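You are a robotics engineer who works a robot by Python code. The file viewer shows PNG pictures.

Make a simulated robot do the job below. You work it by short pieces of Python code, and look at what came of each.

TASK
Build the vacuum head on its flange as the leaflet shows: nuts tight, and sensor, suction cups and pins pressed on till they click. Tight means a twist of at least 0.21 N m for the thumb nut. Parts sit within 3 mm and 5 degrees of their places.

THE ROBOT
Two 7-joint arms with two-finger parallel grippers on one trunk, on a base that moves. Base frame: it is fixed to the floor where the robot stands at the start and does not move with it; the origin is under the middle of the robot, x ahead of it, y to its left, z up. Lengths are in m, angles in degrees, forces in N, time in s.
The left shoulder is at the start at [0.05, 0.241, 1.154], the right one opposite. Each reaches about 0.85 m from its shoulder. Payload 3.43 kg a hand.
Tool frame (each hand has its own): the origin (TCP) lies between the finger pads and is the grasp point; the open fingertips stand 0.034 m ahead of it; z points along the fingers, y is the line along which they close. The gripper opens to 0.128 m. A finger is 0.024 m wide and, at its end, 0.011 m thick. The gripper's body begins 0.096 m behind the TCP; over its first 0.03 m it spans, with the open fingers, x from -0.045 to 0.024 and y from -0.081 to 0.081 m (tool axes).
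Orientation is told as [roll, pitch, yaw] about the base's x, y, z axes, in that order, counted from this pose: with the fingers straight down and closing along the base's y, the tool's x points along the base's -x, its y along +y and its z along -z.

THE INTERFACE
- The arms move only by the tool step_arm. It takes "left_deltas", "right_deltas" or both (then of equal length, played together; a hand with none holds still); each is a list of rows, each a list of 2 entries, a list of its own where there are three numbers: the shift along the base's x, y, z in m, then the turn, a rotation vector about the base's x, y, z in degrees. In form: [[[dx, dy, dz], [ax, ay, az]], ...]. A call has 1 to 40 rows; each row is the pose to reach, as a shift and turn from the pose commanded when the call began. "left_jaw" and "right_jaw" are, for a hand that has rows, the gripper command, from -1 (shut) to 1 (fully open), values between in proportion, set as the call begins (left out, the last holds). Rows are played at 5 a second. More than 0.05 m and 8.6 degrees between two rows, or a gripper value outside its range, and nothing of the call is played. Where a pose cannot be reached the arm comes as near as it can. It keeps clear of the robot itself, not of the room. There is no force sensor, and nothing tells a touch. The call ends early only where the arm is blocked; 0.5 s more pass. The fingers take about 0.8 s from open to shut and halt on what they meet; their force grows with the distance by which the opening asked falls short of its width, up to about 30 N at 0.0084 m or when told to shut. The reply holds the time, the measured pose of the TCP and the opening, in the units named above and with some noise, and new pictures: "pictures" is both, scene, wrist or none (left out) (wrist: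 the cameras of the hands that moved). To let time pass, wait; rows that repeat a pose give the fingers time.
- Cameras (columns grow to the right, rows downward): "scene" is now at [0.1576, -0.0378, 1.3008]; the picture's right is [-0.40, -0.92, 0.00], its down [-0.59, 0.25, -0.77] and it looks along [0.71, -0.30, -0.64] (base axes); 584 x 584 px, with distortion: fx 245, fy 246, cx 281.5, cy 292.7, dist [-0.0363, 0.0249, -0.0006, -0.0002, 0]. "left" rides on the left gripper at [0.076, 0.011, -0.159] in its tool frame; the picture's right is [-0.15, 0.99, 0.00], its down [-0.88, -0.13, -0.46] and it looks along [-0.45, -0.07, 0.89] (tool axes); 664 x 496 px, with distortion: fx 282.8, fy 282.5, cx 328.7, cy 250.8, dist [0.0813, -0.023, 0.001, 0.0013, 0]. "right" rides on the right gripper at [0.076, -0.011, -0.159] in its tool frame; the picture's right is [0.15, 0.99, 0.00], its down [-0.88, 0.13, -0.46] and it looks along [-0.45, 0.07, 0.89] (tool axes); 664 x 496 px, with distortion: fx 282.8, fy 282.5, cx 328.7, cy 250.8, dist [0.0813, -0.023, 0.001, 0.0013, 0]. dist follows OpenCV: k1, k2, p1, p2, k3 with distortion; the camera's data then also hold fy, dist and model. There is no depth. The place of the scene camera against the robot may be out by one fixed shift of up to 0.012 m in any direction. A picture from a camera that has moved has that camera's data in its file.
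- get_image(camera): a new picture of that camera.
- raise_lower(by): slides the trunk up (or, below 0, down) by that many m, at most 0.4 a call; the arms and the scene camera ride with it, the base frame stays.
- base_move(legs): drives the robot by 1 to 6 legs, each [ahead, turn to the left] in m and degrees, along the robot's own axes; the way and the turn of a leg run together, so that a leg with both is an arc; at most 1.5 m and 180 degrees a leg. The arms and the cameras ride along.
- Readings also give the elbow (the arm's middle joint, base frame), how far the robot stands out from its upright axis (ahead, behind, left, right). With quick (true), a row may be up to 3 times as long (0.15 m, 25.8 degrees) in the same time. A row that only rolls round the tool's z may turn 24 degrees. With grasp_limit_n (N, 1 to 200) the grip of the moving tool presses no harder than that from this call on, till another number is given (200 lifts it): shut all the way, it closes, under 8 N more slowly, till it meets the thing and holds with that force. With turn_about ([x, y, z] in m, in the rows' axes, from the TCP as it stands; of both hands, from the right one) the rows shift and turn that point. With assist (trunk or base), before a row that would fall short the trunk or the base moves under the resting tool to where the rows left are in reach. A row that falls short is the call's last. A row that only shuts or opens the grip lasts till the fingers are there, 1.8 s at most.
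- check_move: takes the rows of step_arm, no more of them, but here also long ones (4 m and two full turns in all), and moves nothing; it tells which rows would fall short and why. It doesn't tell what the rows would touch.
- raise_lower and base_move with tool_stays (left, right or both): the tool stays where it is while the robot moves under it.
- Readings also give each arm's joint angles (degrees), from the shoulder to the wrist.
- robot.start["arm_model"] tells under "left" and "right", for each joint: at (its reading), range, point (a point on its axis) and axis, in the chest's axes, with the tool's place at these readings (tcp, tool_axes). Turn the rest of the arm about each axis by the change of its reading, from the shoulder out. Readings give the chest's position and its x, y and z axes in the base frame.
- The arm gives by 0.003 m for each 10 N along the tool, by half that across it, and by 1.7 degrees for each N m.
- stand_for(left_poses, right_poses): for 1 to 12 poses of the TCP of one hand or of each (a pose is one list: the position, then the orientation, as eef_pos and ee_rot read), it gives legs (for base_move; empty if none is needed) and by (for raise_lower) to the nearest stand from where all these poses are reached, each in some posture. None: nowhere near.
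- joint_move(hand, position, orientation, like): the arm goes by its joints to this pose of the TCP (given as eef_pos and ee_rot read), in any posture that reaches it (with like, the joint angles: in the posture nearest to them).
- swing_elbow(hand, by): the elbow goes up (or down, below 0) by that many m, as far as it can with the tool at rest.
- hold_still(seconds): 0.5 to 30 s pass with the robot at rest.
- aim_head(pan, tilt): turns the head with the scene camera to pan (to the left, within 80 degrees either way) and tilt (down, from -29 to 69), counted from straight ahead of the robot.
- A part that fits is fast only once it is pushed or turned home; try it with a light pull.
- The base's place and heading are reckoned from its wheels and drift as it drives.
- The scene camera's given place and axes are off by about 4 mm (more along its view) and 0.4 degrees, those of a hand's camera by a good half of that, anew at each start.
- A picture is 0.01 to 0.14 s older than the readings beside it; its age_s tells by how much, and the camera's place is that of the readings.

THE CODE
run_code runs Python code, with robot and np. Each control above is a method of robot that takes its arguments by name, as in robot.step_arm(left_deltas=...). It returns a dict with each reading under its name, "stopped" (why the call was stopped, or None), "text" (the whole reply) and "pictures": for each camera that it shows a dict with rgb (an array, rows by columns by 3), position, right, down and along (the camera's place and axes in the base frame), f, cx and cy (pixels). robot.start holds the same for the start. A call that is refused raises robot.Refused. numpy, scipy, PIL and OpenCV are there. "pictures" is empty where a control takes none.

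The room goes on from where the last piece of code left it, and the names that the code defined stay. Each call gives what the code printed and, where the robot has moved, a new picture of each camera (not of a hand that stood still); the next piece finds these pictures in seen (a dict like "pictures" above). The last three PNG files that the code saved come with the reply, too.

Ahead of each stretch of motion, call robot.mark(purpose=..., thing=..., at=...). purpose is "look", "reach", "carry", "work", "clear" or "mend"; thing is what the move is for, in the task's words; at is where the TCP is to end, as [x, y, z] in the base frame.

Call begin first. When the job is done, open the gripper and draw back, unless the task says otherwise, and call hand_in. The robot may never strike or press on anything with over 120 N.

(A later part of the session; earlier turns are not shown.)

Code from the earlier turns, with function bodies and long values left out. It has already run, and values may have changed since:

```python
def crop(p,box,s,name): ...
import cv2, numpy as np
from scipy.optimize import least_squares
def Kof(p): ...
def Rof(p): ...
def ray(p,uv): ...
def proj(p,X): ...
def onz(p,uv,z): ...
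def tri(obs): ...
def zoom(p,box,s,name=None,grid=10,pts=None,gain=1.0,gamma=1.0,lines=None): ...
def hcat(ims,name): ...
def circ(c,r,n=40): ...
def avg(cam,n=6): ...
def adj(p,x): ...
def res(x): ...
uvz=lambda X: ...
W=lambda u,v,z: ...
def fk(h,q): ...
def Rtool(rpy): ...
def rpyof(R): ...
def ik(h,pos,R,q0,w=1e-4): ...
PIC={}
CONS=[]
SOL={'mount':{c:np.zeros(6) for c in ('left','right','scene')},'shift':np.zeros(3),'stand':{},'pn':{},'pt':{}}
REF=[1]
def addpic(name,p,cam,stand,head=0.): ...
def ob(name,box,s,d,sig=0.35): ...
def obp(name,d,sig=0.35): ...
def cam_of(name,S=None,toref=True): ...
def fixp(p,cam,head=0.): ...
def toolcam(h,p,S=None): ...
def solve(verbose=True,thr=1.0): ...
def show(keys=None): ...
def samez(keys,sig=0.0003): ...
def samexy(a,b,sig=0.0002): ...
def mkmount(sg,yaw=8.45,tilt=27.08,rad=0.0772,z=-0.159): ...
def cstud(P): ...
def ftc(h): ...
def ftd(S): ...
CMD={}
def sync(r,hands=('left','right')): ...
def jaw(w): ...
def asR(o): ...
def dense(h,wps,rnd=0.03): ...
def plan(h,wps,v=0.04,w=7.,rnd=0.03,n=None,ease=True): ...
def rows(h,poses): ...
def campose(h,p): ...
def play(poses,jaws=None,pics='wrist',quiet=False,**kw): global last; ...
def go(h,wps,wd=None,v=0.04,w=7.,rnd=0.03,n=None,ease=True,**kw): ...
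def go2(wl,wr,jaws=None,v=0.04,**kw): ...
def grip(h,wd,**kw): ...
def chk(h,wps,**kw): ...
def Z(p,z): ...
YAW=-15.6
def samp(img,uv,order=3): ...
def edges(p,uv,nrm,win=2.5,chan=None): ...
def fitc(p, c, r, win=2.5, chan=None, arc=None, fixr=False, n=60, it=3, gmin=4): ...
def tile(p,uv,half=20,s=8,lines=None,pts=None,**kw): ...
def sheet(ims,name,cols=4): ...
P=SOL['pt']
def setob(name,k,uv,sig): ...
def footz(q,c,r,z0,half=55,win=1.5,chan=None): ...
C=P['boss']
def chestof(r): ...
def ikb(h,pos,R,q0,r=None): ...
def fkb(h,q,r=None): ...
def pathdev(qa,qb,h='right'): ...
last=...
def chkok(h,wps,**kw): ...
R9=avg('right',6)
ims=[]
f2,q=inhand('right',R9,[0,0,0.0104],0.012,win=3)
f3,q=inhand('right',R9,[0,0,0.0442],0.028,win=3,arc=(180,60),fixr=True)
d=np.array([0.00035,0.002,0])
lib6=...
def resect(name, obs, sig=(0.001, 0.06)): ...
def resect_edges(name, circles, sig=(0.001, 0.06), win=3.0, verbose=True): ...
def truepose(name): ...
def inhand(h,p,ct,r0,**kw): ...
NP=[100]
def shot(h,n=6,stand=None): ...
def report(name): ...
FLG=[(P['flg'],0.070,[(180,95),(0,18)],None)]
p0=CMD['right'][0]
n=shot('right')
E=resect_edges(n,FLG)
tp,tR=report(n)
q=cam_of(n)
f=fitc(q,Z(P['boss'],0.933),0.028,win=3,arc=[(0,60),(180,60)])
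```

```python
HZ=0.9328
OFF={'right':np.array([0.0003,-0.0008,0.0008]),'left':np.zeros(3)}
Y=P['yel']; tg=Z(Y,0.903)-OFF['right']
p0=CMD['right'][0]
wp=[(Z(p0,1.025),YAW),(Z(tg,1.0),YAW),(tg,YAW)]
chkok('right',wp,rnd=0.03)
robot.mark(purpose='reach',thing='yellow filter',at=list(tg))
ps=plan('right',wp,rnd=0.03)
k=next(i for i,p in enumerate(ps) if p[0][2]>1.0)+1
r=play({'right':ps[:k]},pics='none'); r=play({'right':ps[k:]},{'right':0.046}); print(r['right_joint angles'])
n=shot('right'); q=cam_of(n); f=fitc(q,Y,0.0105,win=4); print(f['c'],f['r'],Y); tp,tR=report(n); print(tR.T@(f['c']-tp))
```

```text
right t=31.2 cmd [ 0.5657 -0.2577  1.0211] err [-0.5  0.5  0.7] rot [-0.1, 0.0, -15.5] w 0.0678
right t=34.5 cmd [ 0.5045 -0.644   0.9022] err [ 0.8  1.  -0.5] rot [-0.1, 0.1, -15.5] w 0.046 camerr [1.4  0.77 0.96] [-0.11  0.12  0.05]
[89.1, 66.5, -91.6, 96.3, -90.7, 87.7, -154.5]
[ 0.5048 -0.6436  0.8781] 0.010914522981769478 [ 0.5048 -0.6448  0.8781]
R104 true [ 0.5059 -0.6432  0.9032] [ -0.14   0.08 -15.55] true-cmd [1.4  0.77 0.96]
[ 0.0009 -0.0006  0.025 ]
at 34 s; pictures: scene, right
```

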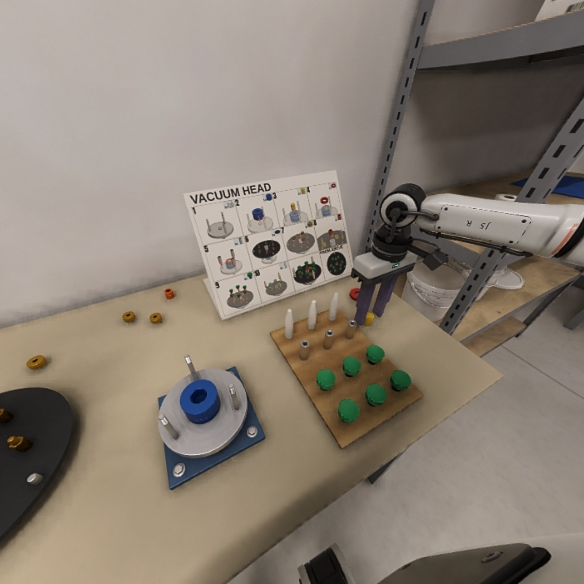

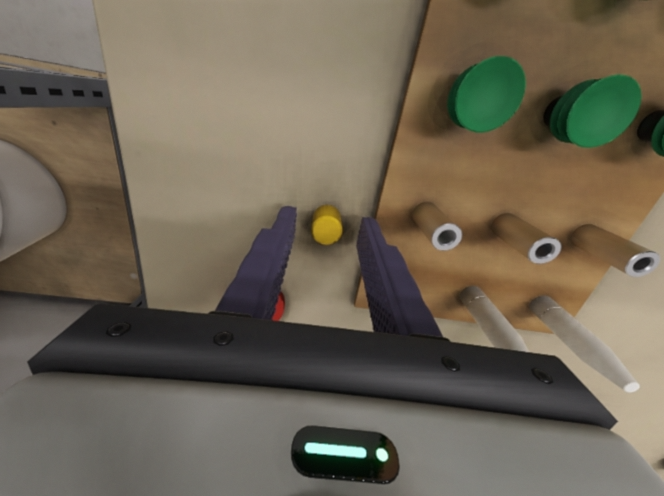

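```python
nY=n
r=grip('right',0.0,grasp_limit_n=15)
n=shot('right',4); f,q=inhand('right',PIC[n]['p'],[0.0009,0,0.025],0.0105,win=3); print(f['c'],f['r'])
assert 0.016<r['right_gripper_width']<0.024
HC=Z(P['boss'],HZ)+[0.0002,0.0003,0]
tg=Z(HC,0.993)-asR(YAW)@np.array([f['c'][0],f['c'][1],0])-OFF['right']
p0=CMD['right'][0]
wp=[(Z(p0,1.0),YAW),(Z(tg,1.04)+[-0.02,-0.09,0],YAW),(Z(tg,1.04),YAW),(tg,YAW)]
chkok('right',wp,rnd=0.04)
robot.mark(purpose='carry',thing='yellow filter',at=list(Z(tg,0.968)))
r=go('right',wp,rnd=0.04); print(r['right_joint angles'])
n=shot('right'); FLG=[(P['flg'],0.070,[(180,50),(180+72,22),(180-72,22)],None)]
E=resect_edges(n,FLG); tp,tR=report(n)
f,q=inhand('right',PIC[n]['p'],[0.0009,0,0.025],0.0105,win=3); print(f['c'],f['r'])
q=cam_of(n); f2=fitc(q,HC,0.0277,win=3,arc=[(0,30),(180,60)]); print(f2['c'],f2['r'])
zoom(q,(230,100,430,300),6,'a.png',pts=proj(q,list(P.values())),lines=[f['E'],E,f2['E']])
```

```text
right t=36.0 cmd [ 0.5045 -0.644   0.9022] err [ 0.7  1.  -0.6] rot [-0.1, 0.1, -15.5] w 0.0209 camerr [1.25 0.75 0.89] [-0.11  0.1   0.04]
[ 0.0011 -0.0001  0.025 ] 0.010598368331548303
right t=39.6 cmd [ 0.5689 -0.2448  0.9922] err [ 1.   0.8 -1.6] rot [-0.1, 0.1, -15.6] w 0.0209 camerr [ 0.78  0.52 -0.2 ] [-0.12  0.01 -0.02]
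[100.0, 12.0, -87.3, 98.8, -79.5, 93.3, -96.9]
R106 pn [0.24 0.2  0.49] [ 0.004 -0.007  0.001] n 21 med px 0.08
R106 true [ 0.5699 -0.2441  0.9925] [ -0.12  -0.03 -15.62] true-cmd [1.04 0.73 0.3 ]
[ 0.0008 -0.0001  0.025 ] 0.010817051478057345
[ 0.5684 -0.2449  0.9328] 0.027741373619369684
at 40 s; pictures: scene, right, a.png
```

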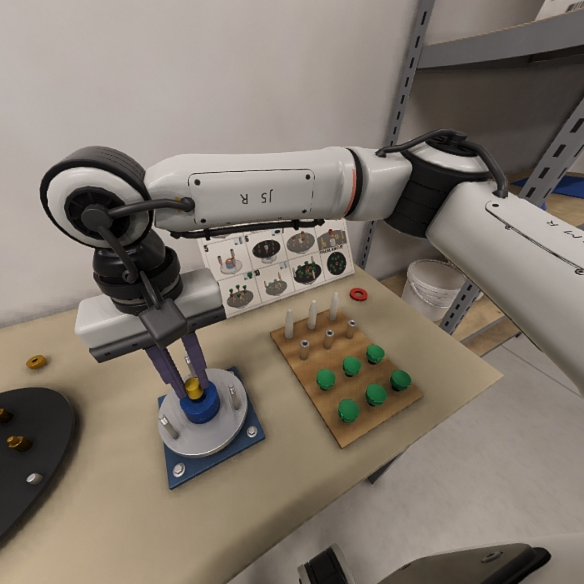

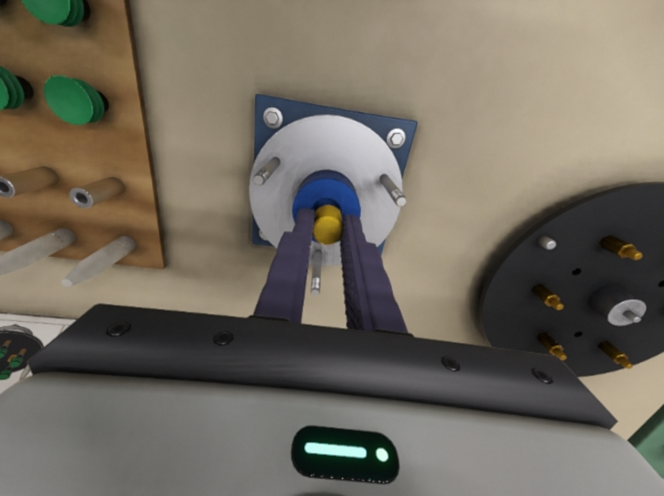

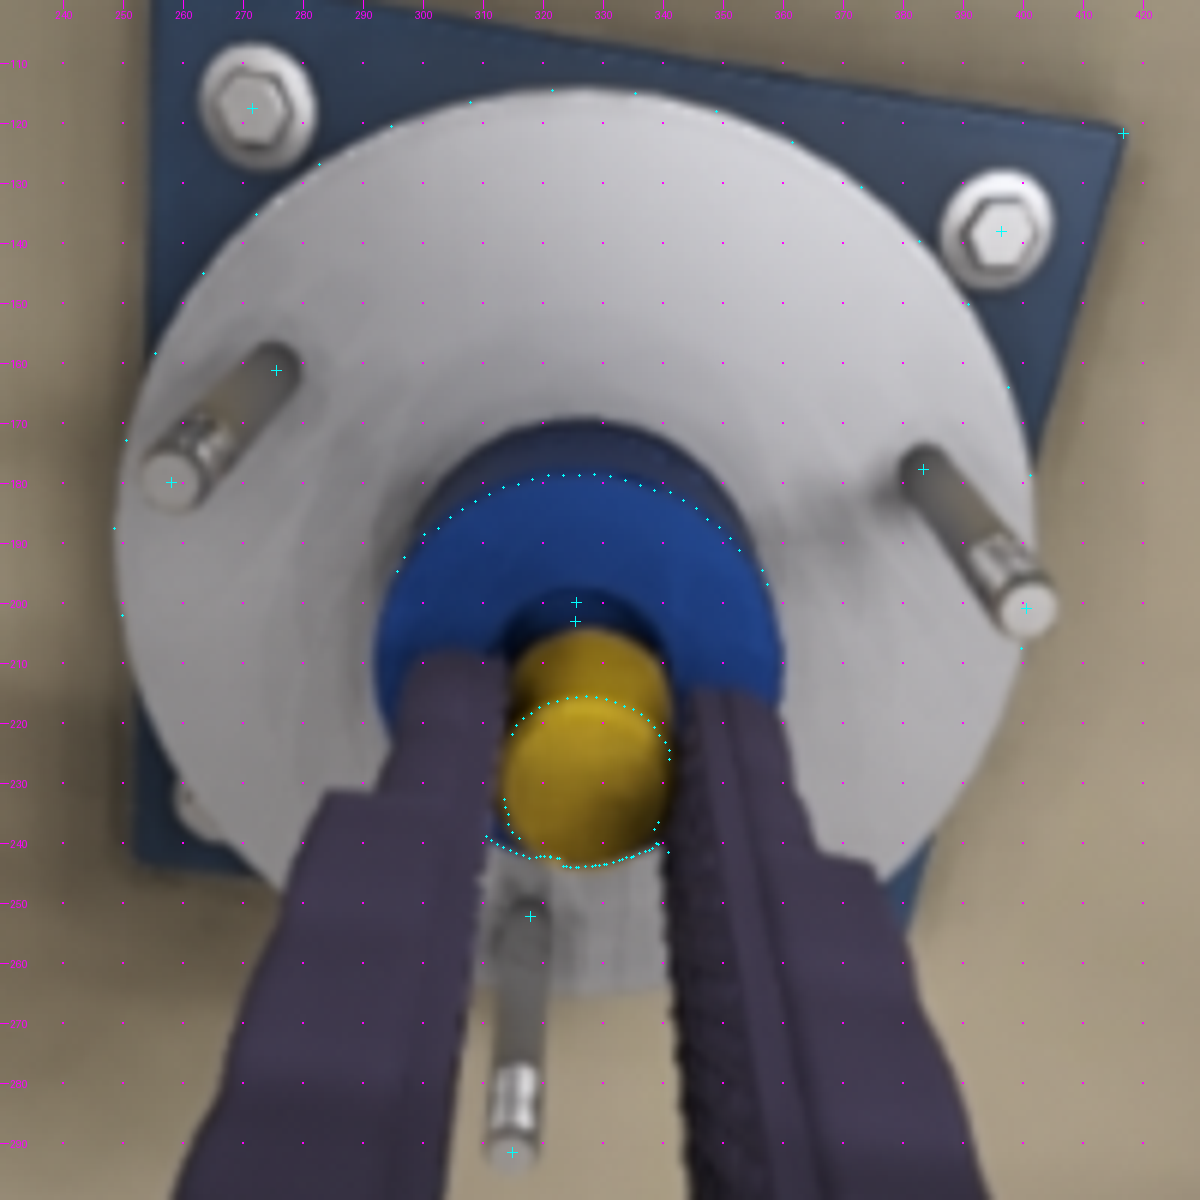

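```python
HC=np.array([0.5683,-0.2452,HZ])
d=HC-(tp+tR@np.array([0.001,-0.0001,0.051])); print(d*1e3); d[2]=0
p0=CMD['right'][0]
r=go('right',[(p0+d+[0,0,-0.004],None),(p0+d+[0,0,-0.025],None)],v=0.005,rnd=0.002)
n=shot('right'); E=resect_edges(n,FLG); tp,tR=report(n)
f,q=inhand('right',PIC[n]['p'],[0.0009,0,0.025],0.0105,win=3); print(f['c'],f['r'])
q=cam_of(n); zoom(q,(260,150,400,290),6,'a.png',lines=[f['E'],E])
```

```text
[-0.6306 -1.1993 -8.7014]
right t=41.4 cmd [ 0.5683 -0.246   0.9672] err [ 0.4 -0.3  0.5] rot [-0.2, 0.1, -15.5] w 0.0209 camerr [0.81 2.24 2.65] [-0.07  0.12  0.03]
R107 pn [-1.03 -2.1  -0.46] [-0.028  0.015 -0.011] n 21 med px 0.15
R107 true [ 0.568  -0.246   0.9694] [ -0.13   0.11 -15.58] true-cmd [-0.27  0.04  2.18]
[ 0.0005 -0.0002  0.025 ] 0.011192436106025326
at 41 s; pictures: scene, right, a.png
```

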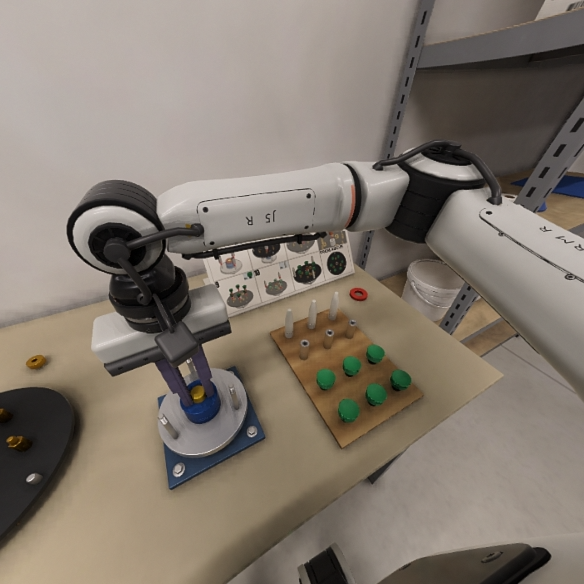

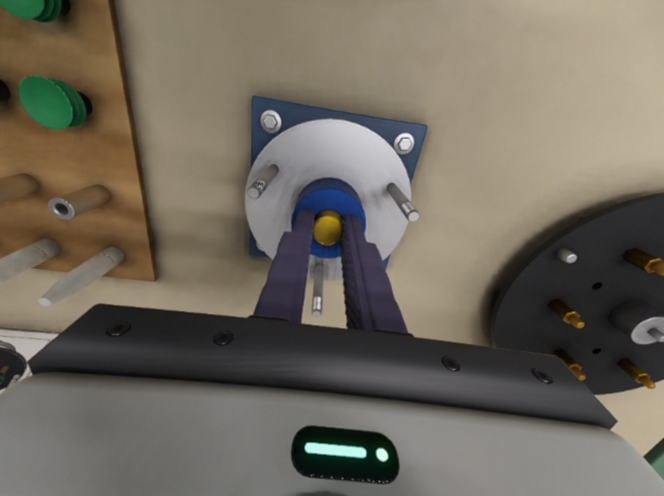

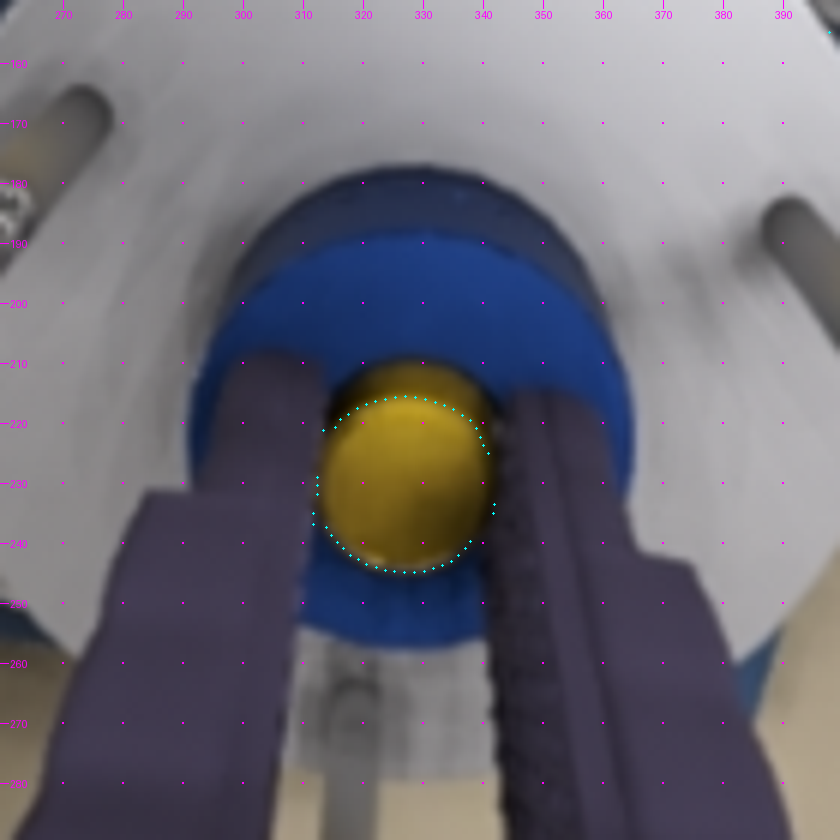

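```python
robot.mark(purpose='clear',thing='yellow filter',at=[C[0],C[1],1.025])
r=grip('right',0.036)
nF=shot('right'); E=resect_edges(nF,FLG)
G=P['ring']; OFF['right']=np.array([0.0008,0.0003,0.001]); tg=Z(G,0.891)-OFF['right']
p0=CMD['right'][0]
wp=[(Z(p0,1.025),YAW),(Z(tg,1.0)+[-0.01,0.02,0],YAW-8),(tg,YAW-8)]
chkok('right',wp,rnd=0.03)
robot.mark(purpose='reach',thing='red ring',at=list(tg))
r=go('right',wp,wd=0.07,rnd=0.03); print(r['right_joint angles'])
n=shot('right'); nG=n; q=cam_of(n); f=fitc(q,G,0.024,win=4); print(f['c'],f['r'],G); tp,tR=report(n); print(tR.T@(f['c']-tp))
f2=fitc(q,f['c'],0.012,win=3); print(f2['c'],f2['r'])
zoom(q,(260,160,400,290),6,'a.png',lines=[f['E'],f2['E']])
```

```text
right t=42.2 cmd [ 0.5683 -0.246   0.9672] err [ 0.4 -0.4  0.5] rot [-0.1, 0.1, -15.5] w 0.0359 camerr [0.73 2.14 2.65] [-0.06  0.12  0.02]
R108 pn [-0.94 -2.08 -0.52] [-0.028  0.014 -0.011] n 21 med px 0.16
right t=46.3 cmd [ 0.577  -0.7172  0.89  ] err [-0.1 -0.2 -1.9] rot [0.0, 0.0, -23.6] w 0.0701 camerr [0.73 1.04 0.23] [-0.05 -0.01  0.06]
[86.5, 52.0, -89.8, 64.0, -90.9, 86.7, -164.3]
[ 0.5773 -0.7154  0.86  ] 0.024588381503839383 [ 0.5778 -0.7169  0.86  ]
R109 true [ 0.5778 -0.7161  0.8902] [ -0.04  -0.03 -23.54] true-cmd [0.73 1.04 0.23]
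[0.0008 0.0005 0.0302]
[ 0.5777 -0.7153  0.86  ] 0.012208331667930566
at 46 s; pictures: scene, right, a.png
```

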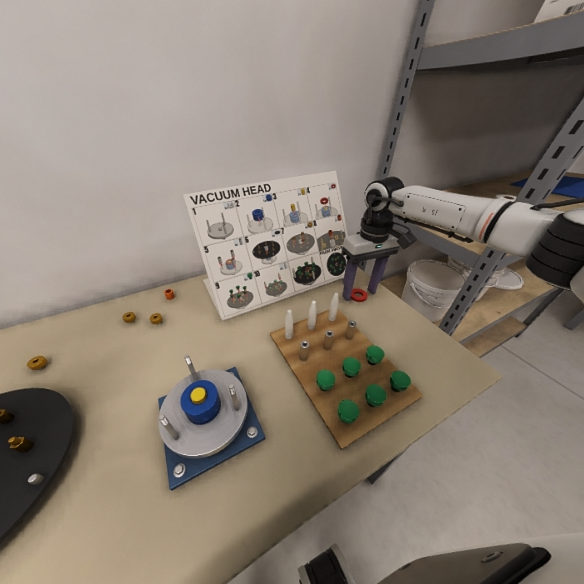

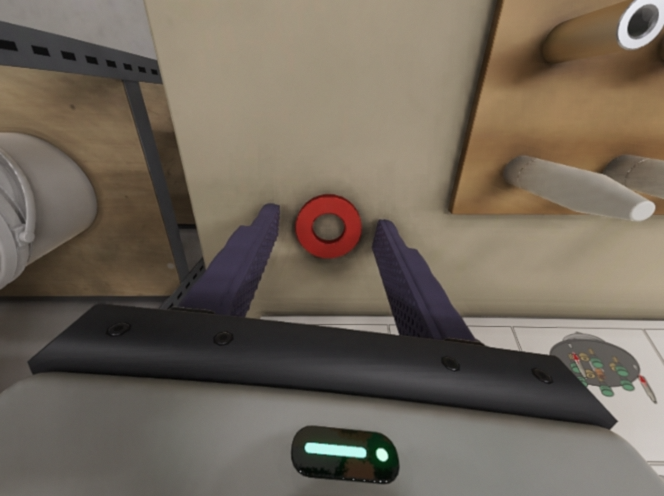

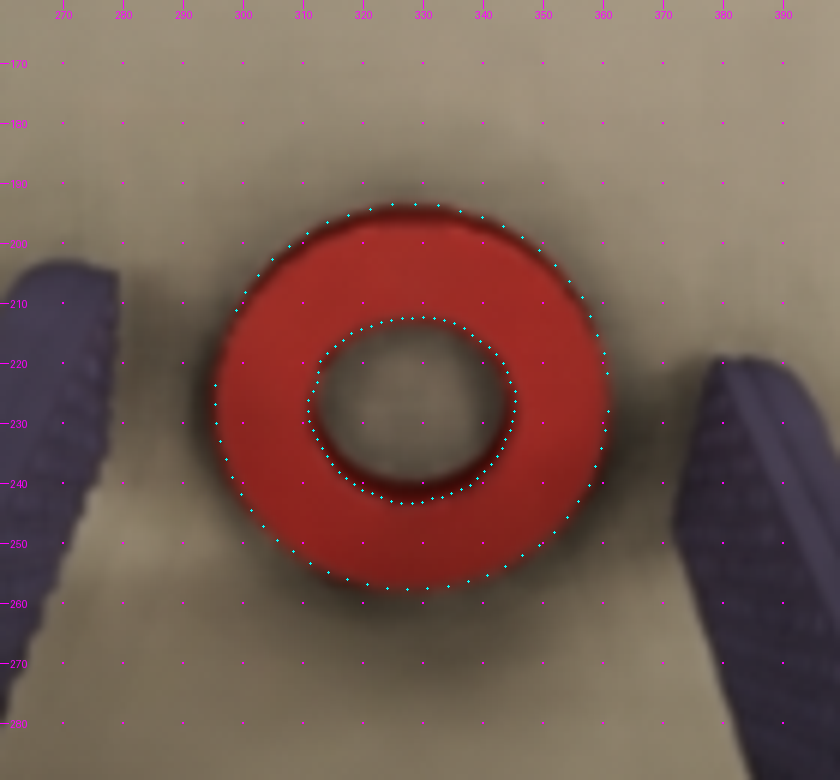

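```python
p0=CMD['right'][0]; R_=CMD['right'][1]
r=play({'right':[(p0+[0,0,-0.0025],R_)]},pics='none')
r=grip('right',0.0,grasp_limit_n=15)
n=shot('right',4); f,q=inhand('right',PIC[n]['p'],[0.0005,0,0.0278],0.0122,win=3); print(f['c'],f['r'])
assert 0.043<r['right_gripper_width']<0.05
S3=avg('scene',6); q=fixp(S3,'scene',-20); 
for z in (0.938,0.941,0.944): g=fitc(q,Z(HC,z),0.0105); print('filter top',g['c'],g['r'])
q=cam_of(nF)
for z in (0.938,0.941,0.944): g=fitc(q,Z(HC,z),0.0105); print('filter top hand',g['c'],g['r'])
tg=Z(HC,0.986)-asR(YAW)@np.array([f['c'][0],f['c'][1],0])-OFF['right']
p0=CMD['right'][0]
wp=[(Z(p0,1.0)+[-0.01,0.01,0],None),(Z(tg,1.025)+[-0.015,-0.1,0],YAW),(Z(tg,1.025),YAW),(tg,YAW)]
chkok('right',wp,rnd=0.04)
robot.mark(purpose='carry',thing='red ring',at=list(Z(tg,0.968)))
r=go('right',wp,rnd=0.04); print(r['right_joint angles'])
n=shot('right')
E=resect_edges(n,FLG); tp,tR=report(n)
f,q=inhand('right',PIC[n]['p'],[0.0005,0,0.0278],0.0122,win=3); print(f['c'],f['r'])
q=cam_of(n)
zoom(q,(230,100,430,300),6,'a.png',pts=proj(q,list(P.values())),lines=[f['E'],E])
```

```text
right t=46.8 cmd [ 0.577  -0.7172  0.8875] err [ 0.2  0.8 -1.2] rot [-0.1, 0.0, -23.6] w 0.0701
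right t=48.4 cmd [ 0.577  -0.7172  0.8875] err [ 0.2  0.9 -1.3] rot [-0.1, 0.0, -23.6] w 0.0454 camerr [ 0.94 -0.67 -0.57] [-0.17 -0.05 -0.  ]
[ 0.0006 -0.0001  0.0278] 0.01217388198898274
filter top [ 0.5678 -0.2459  0.938 ] 0.011033951433029012
filter top [ 0.5659 -0.2456  0.941 ] 0.010941082371671476
filter top [ 0.564  -0.2453  0.944 ] 0.010848209362772478
filter top hand [ 0.5687 -0.2456  0.938 ] 0.011173491426293113
filter top hand [ 0.5675 -0.2454  0.941 ] 0.010998777802065653
filter top hand [ 0.5662 -0.2454  0.944 ] 0.010779134557457323
right t=52.2 cmd [ 0.5681 -0.2456  0.985 ] err [0.1 0.2 0.8] rot [0.1, 0.1, -15.9] w 0.0454 camerr [ 2.09 -0.19  2.15] [ 0.09  0.1  -0.31]
[99.6, 12.6, -88.0, 99.5, -79.9, 92.4, -96.7]
R111 pn [-1.07 -0.24  0.07] [-0.003  0.016 -0.002] n 21 med px 0.07
R111 true [ 0.5691 -0.246   0.9872] [  0.05   0.13 -15.91] true-cmd [ 0.97 -0.44  2.2 ]
[ 0.0004 -0.0001  0.0278] 0.012012931659741457
at 52 s; pictures: scene, right, a.png
```

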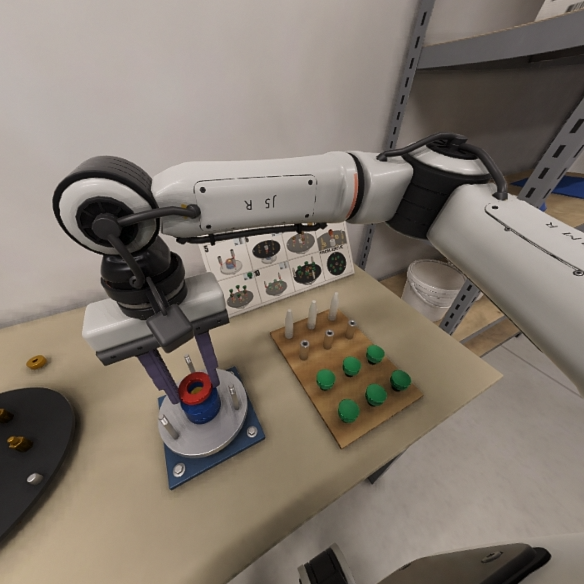

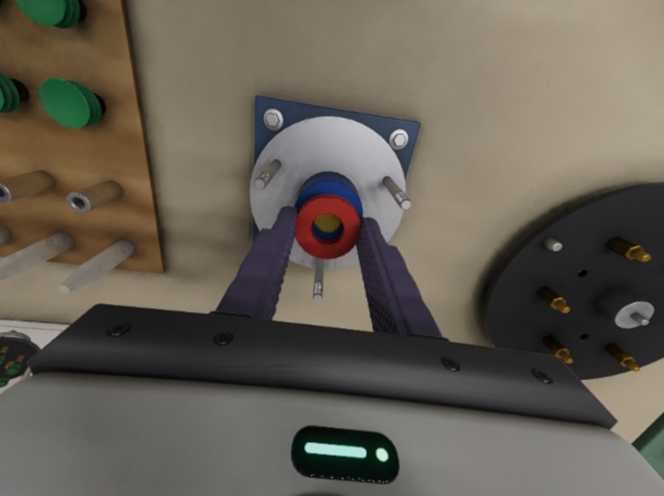

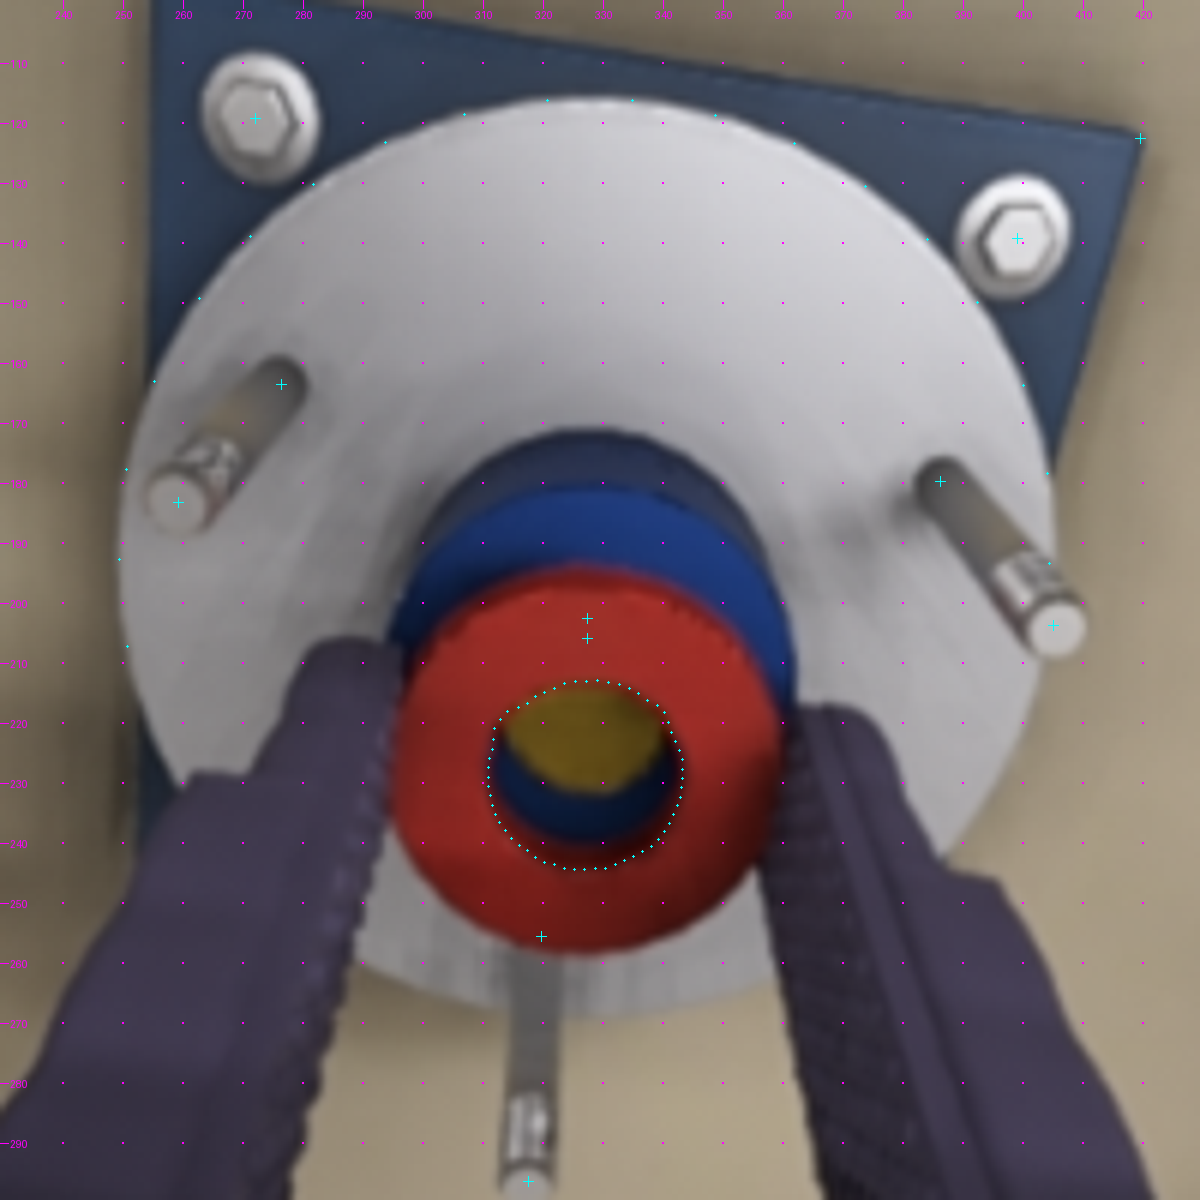

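```python
d=np.array([0.5683,-0.2454,HZ])-(tp+tR@np.array([0.0005,-0.0001,0.0355])); print(d*1e3); dz=d[2]; d[2]=0
p0=CMD['right'][0]
r=go('right',[(p0+d+[0,0,-0.005],None),(p0+d+[0,0,dz-0.0003],None)],v=0.005,rnd=0.002)
n=shot('right'); E=resect_edges(n,FLG); tp,tR=report(n)
q=cam_of(n); zoom(q,(260,150,400,290),6,'a.png',lines=[E])
```

```text
[ -0.1796   0.5495 -18.9054]
right t=53.6 cmd [ 0.5679 -0.2451  0.9658] err [-1.3 -0.2  3.1] rot [0.1, 0.1, -15.8] w 0.0454 camerr [-0.14 -0.03  4.68] [ 0.12 -0.07 -0.24]
R112 pn [-0.11 -0.9  -0.44] [-0.01   0.002 -0.005] n 21 med px 0.09
R112 true [ 0.5676 -0.246   0.97  ] [  0.13  -0.04 -15.84] true-cmd [-0.26 -0.96  4.24]
at 54 s; pictures: scene, right, a.png
```

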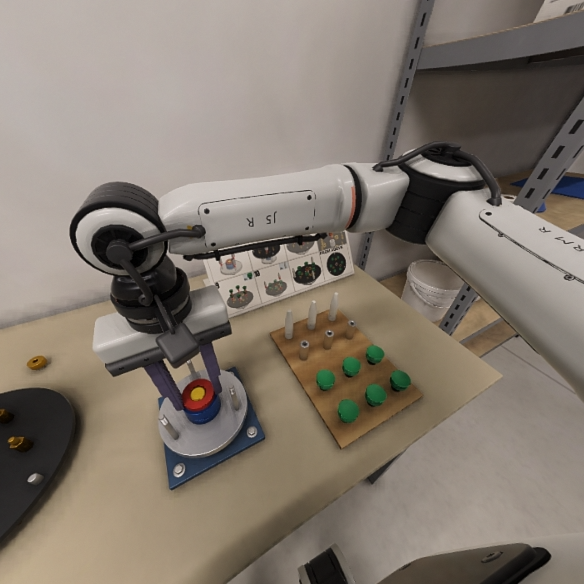

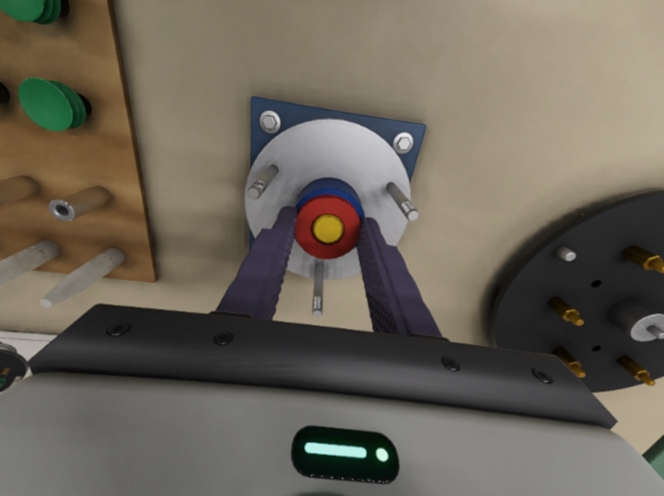

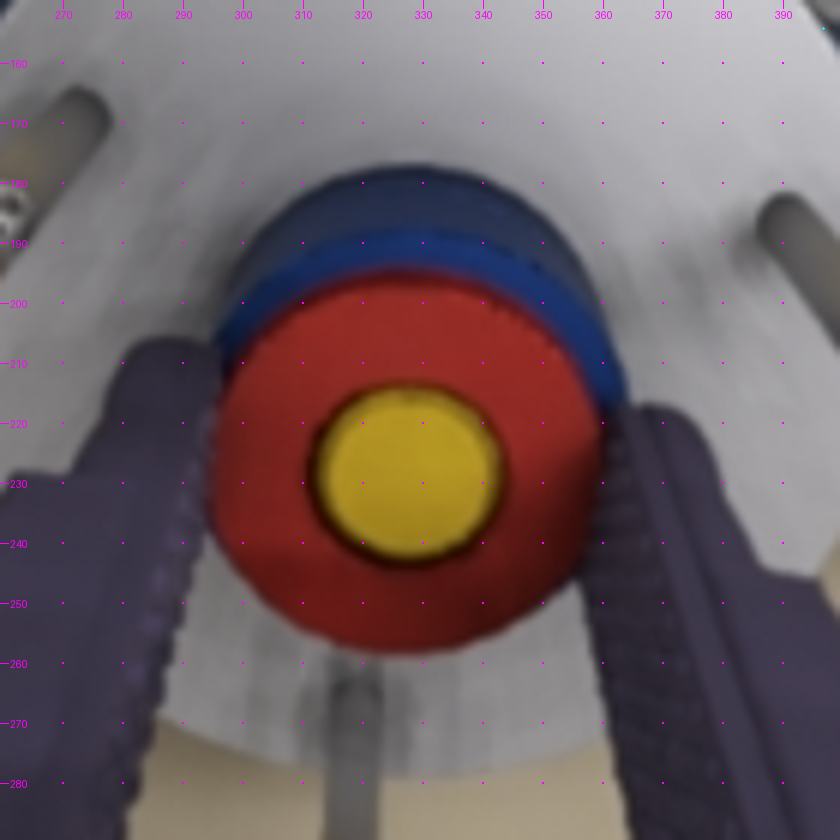

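```python
lib7=r'''
def plan_tail(h,wps,tail=0.008,nt=2,**kw):
    # as plan, but the last few mm are taken slowly
    p1,o1=wps[-1]; p1=np.array(p1,float); pp=np.array(wps[-2][0] if len(wps)>1 else CMD[h][0],float)
    u=(p1-pp)/np.linalg.norm(p1-pp)
    ps=plan(h,list(wps[:-1])+[(p1-tail*u,o1)],**kw)
    fr={1:[1],2:[.65,1],3:[.5,.82,1]}[nt]
    return ps+[(p1-tail*u*(1-a),ps[-1][1]) for a in fr]
def chkp(h,ps):
    t=robot.check_move(**{h+'_deltas':rows(h,ps)})['text']
    assert t.startswith('every row'),t
def got(h,wps,wd=None,tail=0.008,nt=2,v=0.04,rnd=0.035,w=7.,**kw):
    ps=plan_tail(h,wps,tail,nt,v=v,rnd=rnd,w=w); chkp(h,ps)
    return play({h:ps},None if wd is None else {h:wd},**kw)
'''
open('lib7.py','w').write(lib7); exec(lib7)
robot.mark(purpose='clear',thing='red ring',at=[C[0],C[1],1.02])
r=grip('right',0.058)
nR=shot('right'); E=resect_edges(nR,FLG); report(nR)
OFF['right']=np.array([0.0004,0.0,0.002])
S=P['sp1']; tg=Z(S,0.9177)-OFF['right']; p0=CMD['right'][0]
robot.mark(purpose='reach',thing='spacer',at=list(tg))
ps=plan_tail('right',[(Z(p0,1.022),YAW),(Z(tg,1.0),YAW),(tg,YAW)],rnd=0.03); chkp('right',ps)
r=play({'right':ps[:2]},pics='none',quiet=True); r=play({'right':ps[2:]},{'right':0.04}); print(r['right_joint angles'])
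n=shot('right'); q=cam_of(n); f=fitc(q,S,0.008,win=4); print(f['c'],f['r'],S); tp,tR=report(n); print(tR.T@(f['c']-tp))
f2=fitc(q,f['c'],0.0047,win=2); print(f2['c'],f2['r'])
zoom(q,(280,180,380,280),9,'a.png',lines=[f['E'],f2['E']])
```

```text
right t=54.6 cmd [ 0.5679 -0.2451  0.9658] err [-0.4 -0.4 -0.1] rot [0.1, 0.0, -15.6] w 0.0576 camerr [-0.02 -0.21  1.97] [0.16 0.01 0.01]
R113 pn [-0.14 -0.48 -0.31] [-0.004  0.002 -0.002] n 21 med px 0.13
R113 true [ 0.5677 -0.2457  0.9675] [  0.14   0.05 -15.59] true-cmd [-0.17 -0.7   1.66]
right t=58.0 cmd [ 0.5396 -0.456   0.9157] err [-1.8 -0.6 -0.6] rot [0.1, 0.0, -15.6] w 0.0396 camerr [-1.04 -1.08  0.16] [ 0.14 -0.06 -0.05]
[89.9, 47.8, -90.9, 110.5, -90.3, 89.0, -121.6]
[ 0.5399 -0.4576  0.9037] 0.007100161954241216 [ 0.54   -0.456   0.9037]
R114 true [ 0.5386 -0.4571  0.9159] [  0.15  -0.03 -15.65] true-cmd [-1.04 -1.08  0.16]
[-0.0014 -0.0001  0.0122]
[ 0.5404 -0.4557  0.9037] 0.005101406869567539
at 58 s; pictures: scene, right, a.png
```

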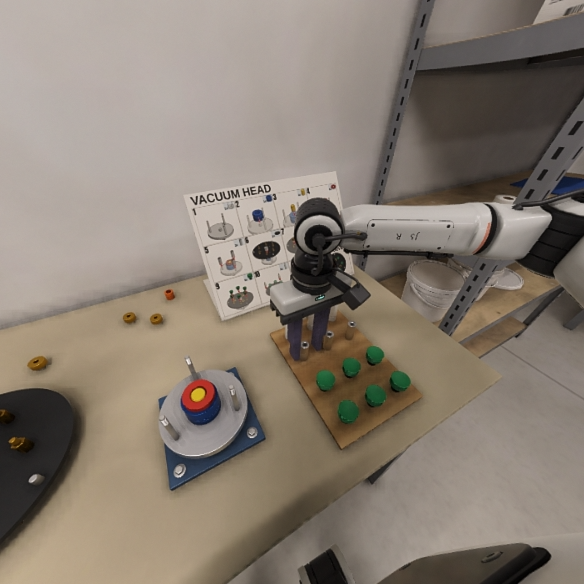

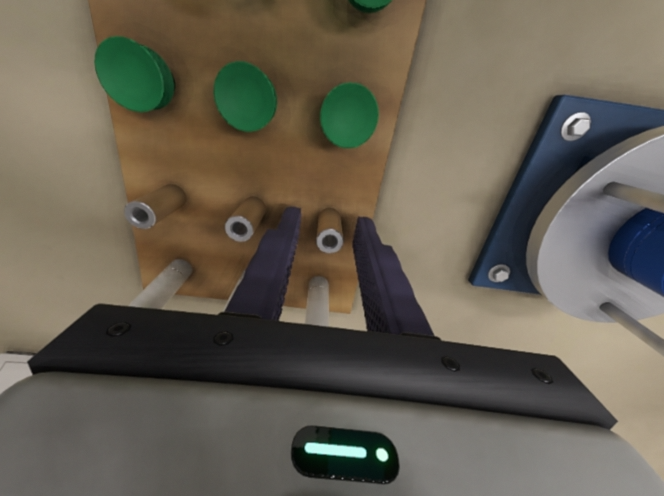

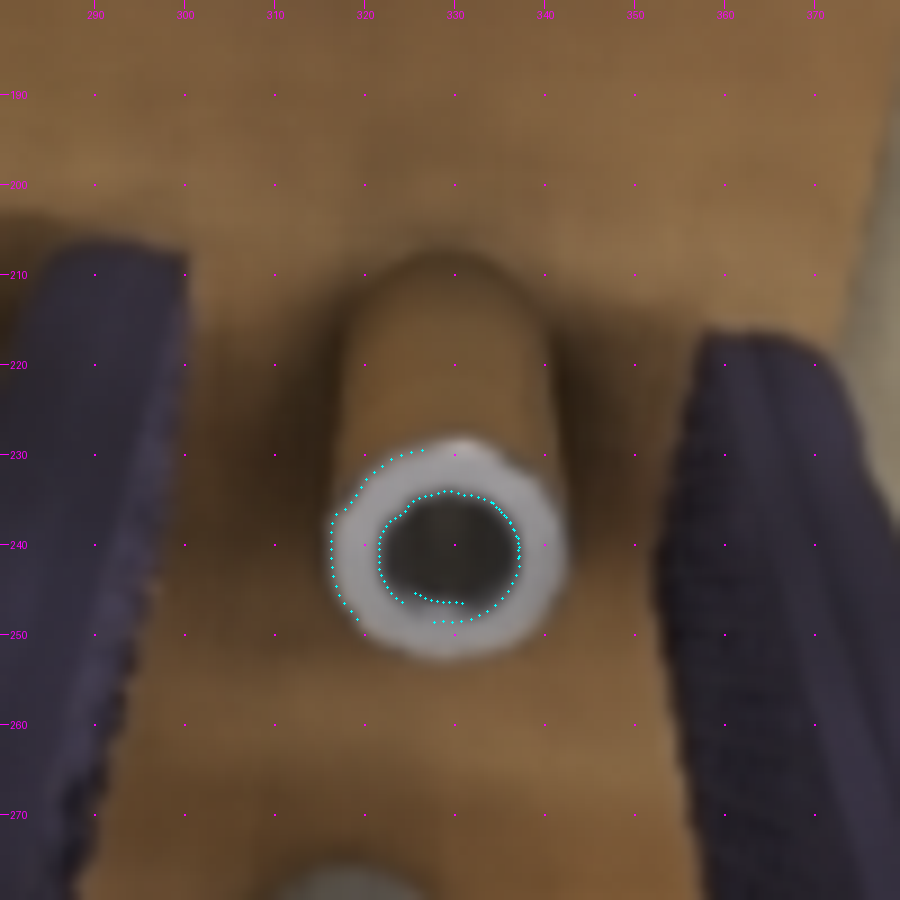

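```python
nS=n
S4=avg('scene',8); addpic('S4',S4,'scene',1,-20)
E=resect_edges('S4',[(P['flg'],0.070,[(180,120)],None)]+[(P['cup%d'%i],0.0167,(0,110),None) for i in range(1,7)],sig=(0.002,0.1))
q=cam_of('S4'); q2=cam_of(nR); ims=[]
for qq in (q,q2):
    ls=[proj(qq,circ(Z(HC,0.9408),0.024)),proj(qq,circ(Z(HC,0.9328),0.0278)),proj(qq,circ(Z(HC,0.8988),0.0278))]
    ims.append(tile(qq,proj(qq,Z(HC,0.925)),30 if qq is q else 50,11 if qq is q else 6.6,lines=ls,grid=0))
hcat(ims,'a.png')
for z in (0.939,0.941,0.943):
    print(z,[ (fitc(qq,Z(HC,z),0.0105)['c']) for qq in (q,q2)])
q=cam_of(nS); zoom(q,(460,85,664,345),4.5,'b.png',pts=proj(q,list(P.values())),lines=[proj(q,circ(Z(HC,0.9328),0.0278)),proj(q,circ(Z(HC,0.8988),0.0278)),proj(q,circ(P['flg'],0.07))])
zoom(q,(85,25,390,265),4,'c.png',pts=proj(q,list(P.values())))
```

```text
S4 pn [ 1.59  0.27 -0.17] [ 0.002 -0.023 -0.036] n 191 med px 0.11
0.939 [array([ 0.5691, -0.2455,  0.939 ]), array([ 0.5682, -0.2455,  0.939 ])]
0.941 [array([ 0.5678, -0.2453,  0.941 ]), array([ 0.5674, -0.2454,  0.941 ])]
0.943 [array([ 0.5665, -0.2452,  0.943 ]), array([ 0.5665, -0.2453,  0.943 ])]
at 58 s; pictures: a.png, b.png, c.png
```

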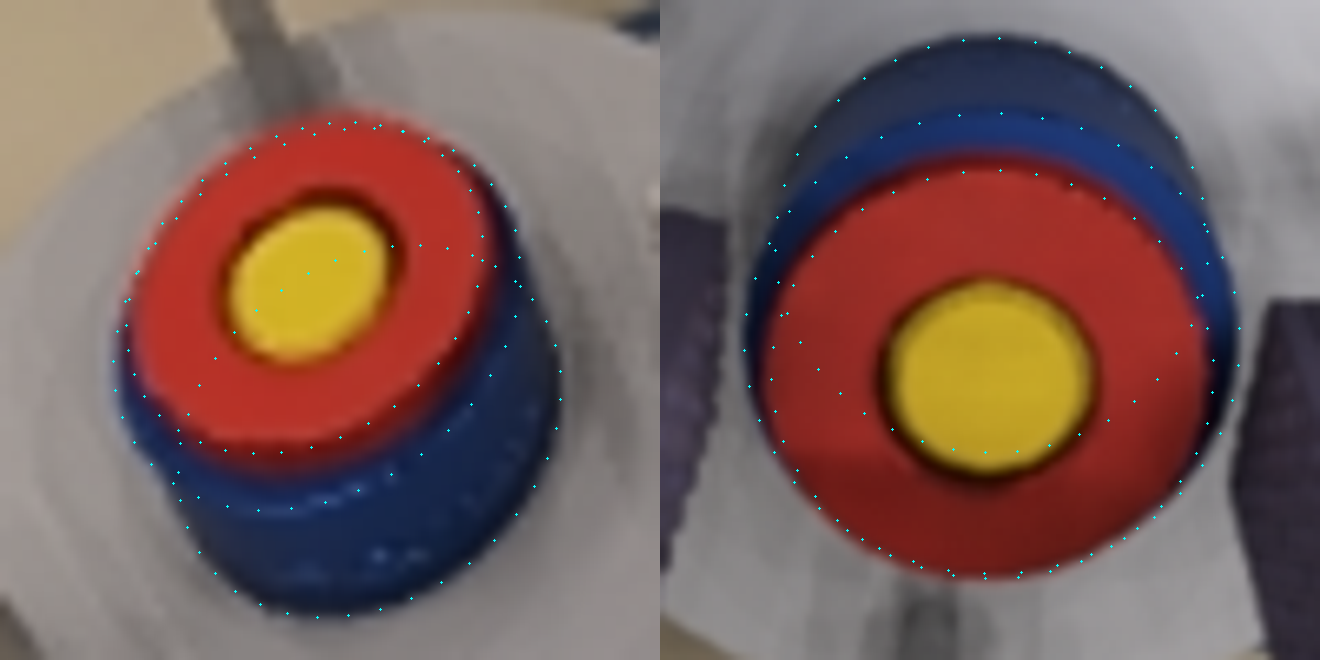

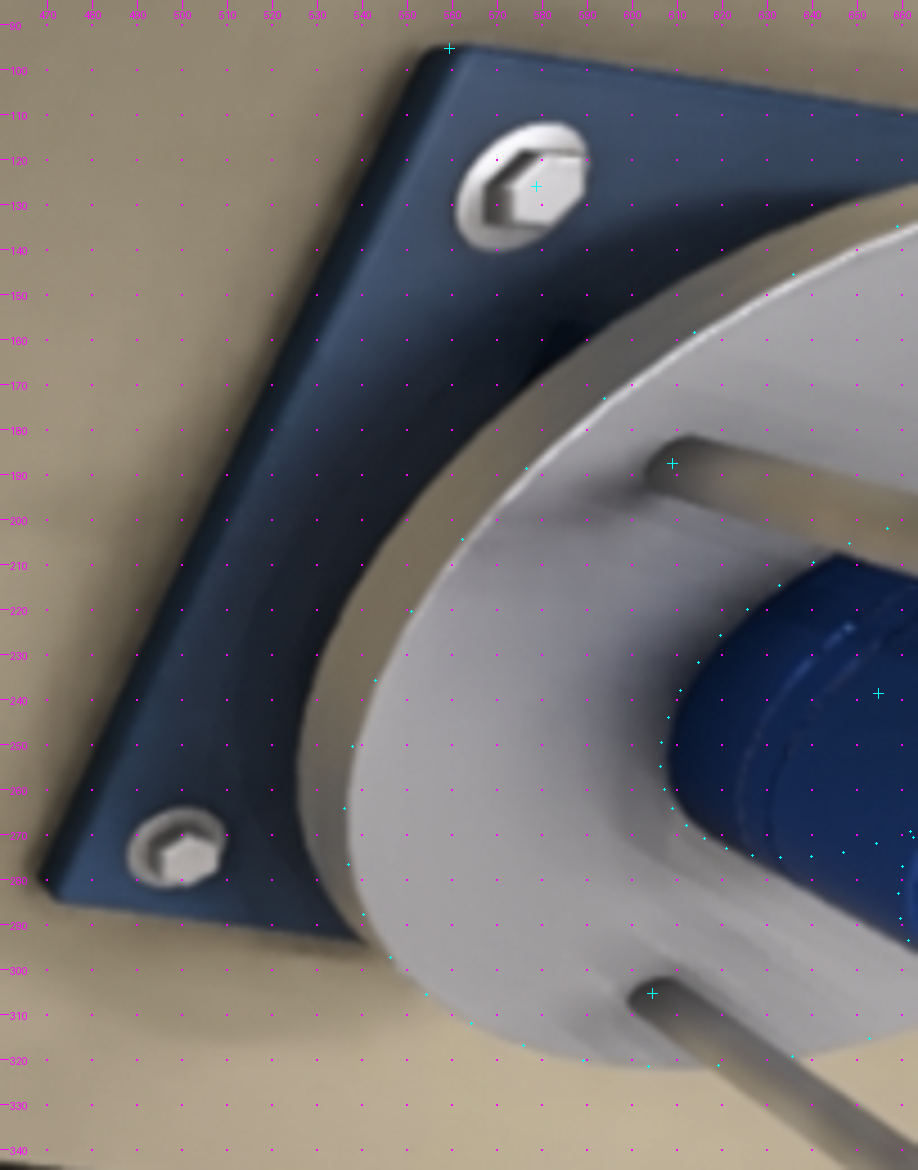

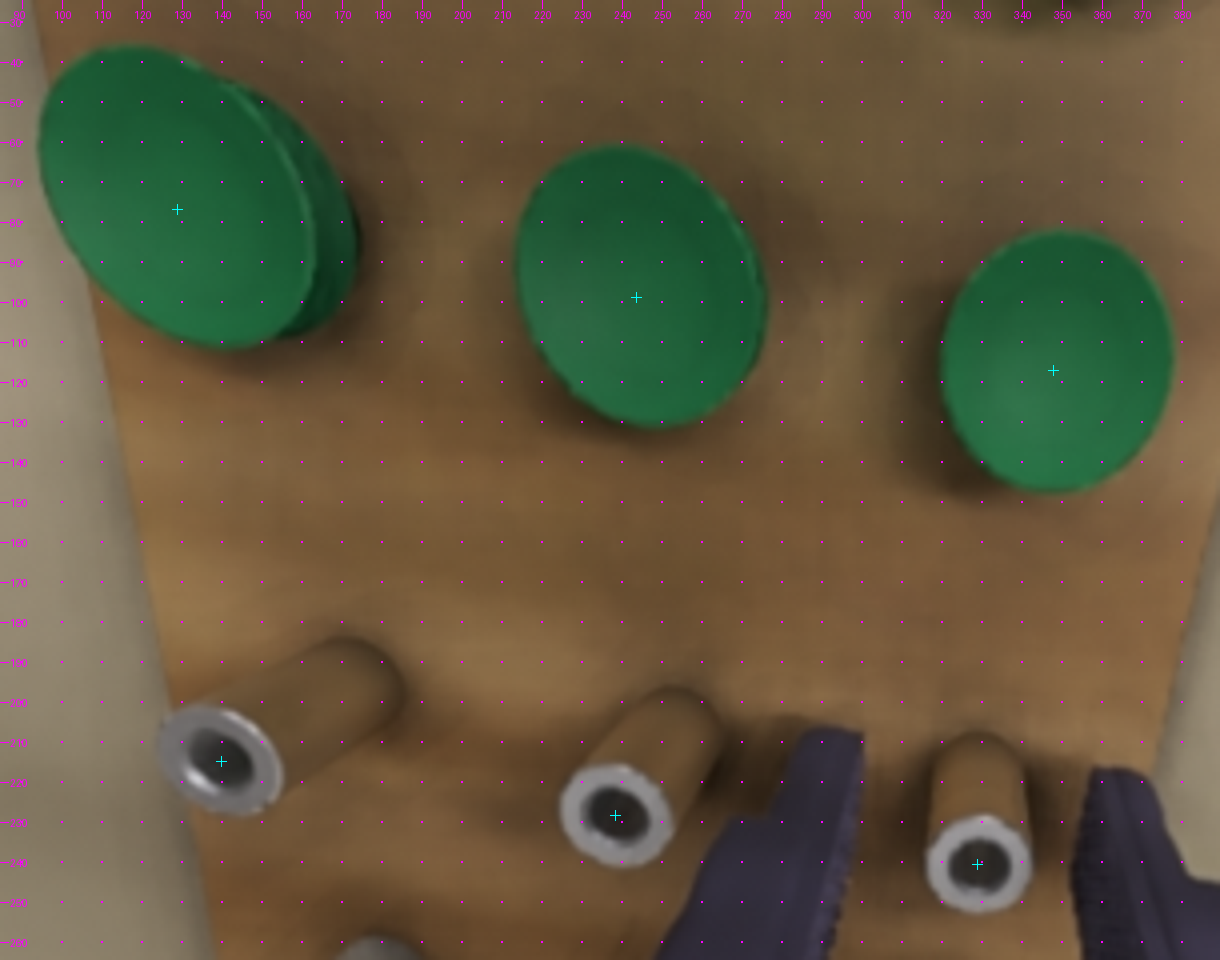

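```python
q=cam_of(nS)
for i in '456':
    f=fitc(q,P['cup'+i],0.0167,arc=(0,115),win=3); setob(nS,'cup'+i,f['uv'],0.3)
ob(nS,(85,25),4,{'sp1':(979,864),'sp2':(617,816),'sp3':(221,762)},0.35); ob(nS,(460,85),4.5,{'boltR':(546,191)},0.4); ob(nS,(460,85),4.5,{'stA0':(675,466),'stC0':(655,996)},0.8)
s=solve(); show(['sp1','sp2','sp3','flg','stA','stB','stC','board_FL','cup4']); tp,tR=report(nS)
f=fitc(cam_of(nS),P['sp1'],0.0085,win=1.5,chan=[0,0,1]); print(f['c'],f['r'],tR.T@(f['c']-tp),'foot',footz(cam_of(nS),f['c'],0.0085,0.857,chan=[-1,-1,-1])[0])
zt_sp=(tR.T@(f['c']-tp))[2]
r=grip('right',0.0,grasp_limit_n=20)
n=shot('right',4); f,q=inhand('right',PIC[n]['p'],[-0.001,0,zt_sp],0.0085,win=2,chan=[0,0,1]); print(f['c'],f['r'])
assert 0.012<r['right_gripper_width']<0.02
IH=f['c'].copy()
tg=Z(P['stC'],0.967+0.007+zt_sp+0.047)-asR(YAW)@np.array([IH[0],IH[1],0])-np.array([0,-0.0005,0.001])
p0=CMD['right'][0]
robot.mark(purpose='carry',thing='spacer',at=list(Z(tg,0.958)))
r=got('right',[(Z(p0,1.03),None),(Z(tg,1.065),YAW),(tg,YAW)])
n=shot('right'); FLG=[(P['flg'],0.070,[(180,60),(180+90,30),(180-90,30)],None)]
E=resect_edges(n,FLG); tp,tR=report(n)
f,q=inhand('right',PIC[n]['p'],IH,0.0085,win=2,chan=[0,0,1]); print(f['c'],f['r'])
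q=cam_of(n); b=tp+tR@(f['c']+[0,0,0.047]); print('off',(P['stC']-b)*1e3)
zoom(q,(250,60,410,260),6,'a.png',pts=proj(q,list(P.values())),lines=[f['E'],E,proj(q,circ(b,0.0085,20))])
```

```text
cost 158.7 dof 387
left [-3.33 -0.06  4.5 ] [-0.152 -0.148 -0.027] sd [0.4  0.59 1.42]
right [ 0.64 -1.62 -2.54] [-0.148  0.138 -0.027] sd [0.37 0.56 1.45]
scene [-0.21  0.72  3.55] [-0.225 -0.439  0.088] sd [2.69 2.7  3.89]
shift [ 2.1708  0.0948 -5.5105] stand {0: array([ 0.0032, -0.0024,  0.0049])}
sp1 [ 0.5399 -0.456   0.9038] [0.83 0.48 1.41]
sp2 [ 0.5238 -0.5136  0.9038] [0.84 0.51 1.42]
sp3 [ 0.5076 -0.5713  0.9038] [0.85 0.62 1.44]
flg [ 0.5679 -0.2457  0.8988] [0.82 0.48 1.42]
stA [ 0.5286 -0.2842  0.9671] [0.8  0.46 1.38]
stB [ 0.5542 -0.1923  0.9671] [0.83 0.51 1.39]
stC [ 0.6209 -0.2604  0.967 ] [0.85 0.49 1.39]
board_FL [ 0.3815 -0.3747  0.857 ] [0.84 0.56 1.47]
cup4 [ 0.4681 -0.4357  0.8915] [0.8  0.46 1.41]
R114 true [ 0.5386 -0.4574  0.9154] [  0.14  -0.03 -15.56] true-cmd [-1.02 -1.42 -0.28]
[ 0.5402 -0.4561  0.9038] 0.008790316706182754 [-0.0012  0.0017  0.0116] foot 0.8579251118465857
right t=59.5 cmd [ 0.5396 -0.456   0.9157] err [-0.3  0.  -0.6] rot [0.3, 0.0, -15.5] w 0.0171 camerr [-0.15 -0.83 -0.21] [ 0.22 -0.17 -0.02]
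[-0.0013  0.0002  0.0116] 0.008807558077884227
right t=62.5 cmd [ 0.6196 -0.2597  1.0316] err [0.9 0.6 0.5] rot [0.2, 0.0, -15.6] w 0.0171 camerr [ 0.31 -0.66  0.75] [ 0.15 -0.08  0.02]
R116 pn [-0.23  0.61  0.84] [0.013 0.003 0.001] n 28 med px 0.15
R116 true [ 0.6197 -0.2597  1.0332] [  0.18  -0.03 -15.58] true-cmd [ 0.07 -0.02  1.59]
[-0.0008  0.      0.0116] 0.008358167828198731
off [ 0.4235 -0.6637 -7.5389]
at 63 s; pictures: scene, right, a.png
```

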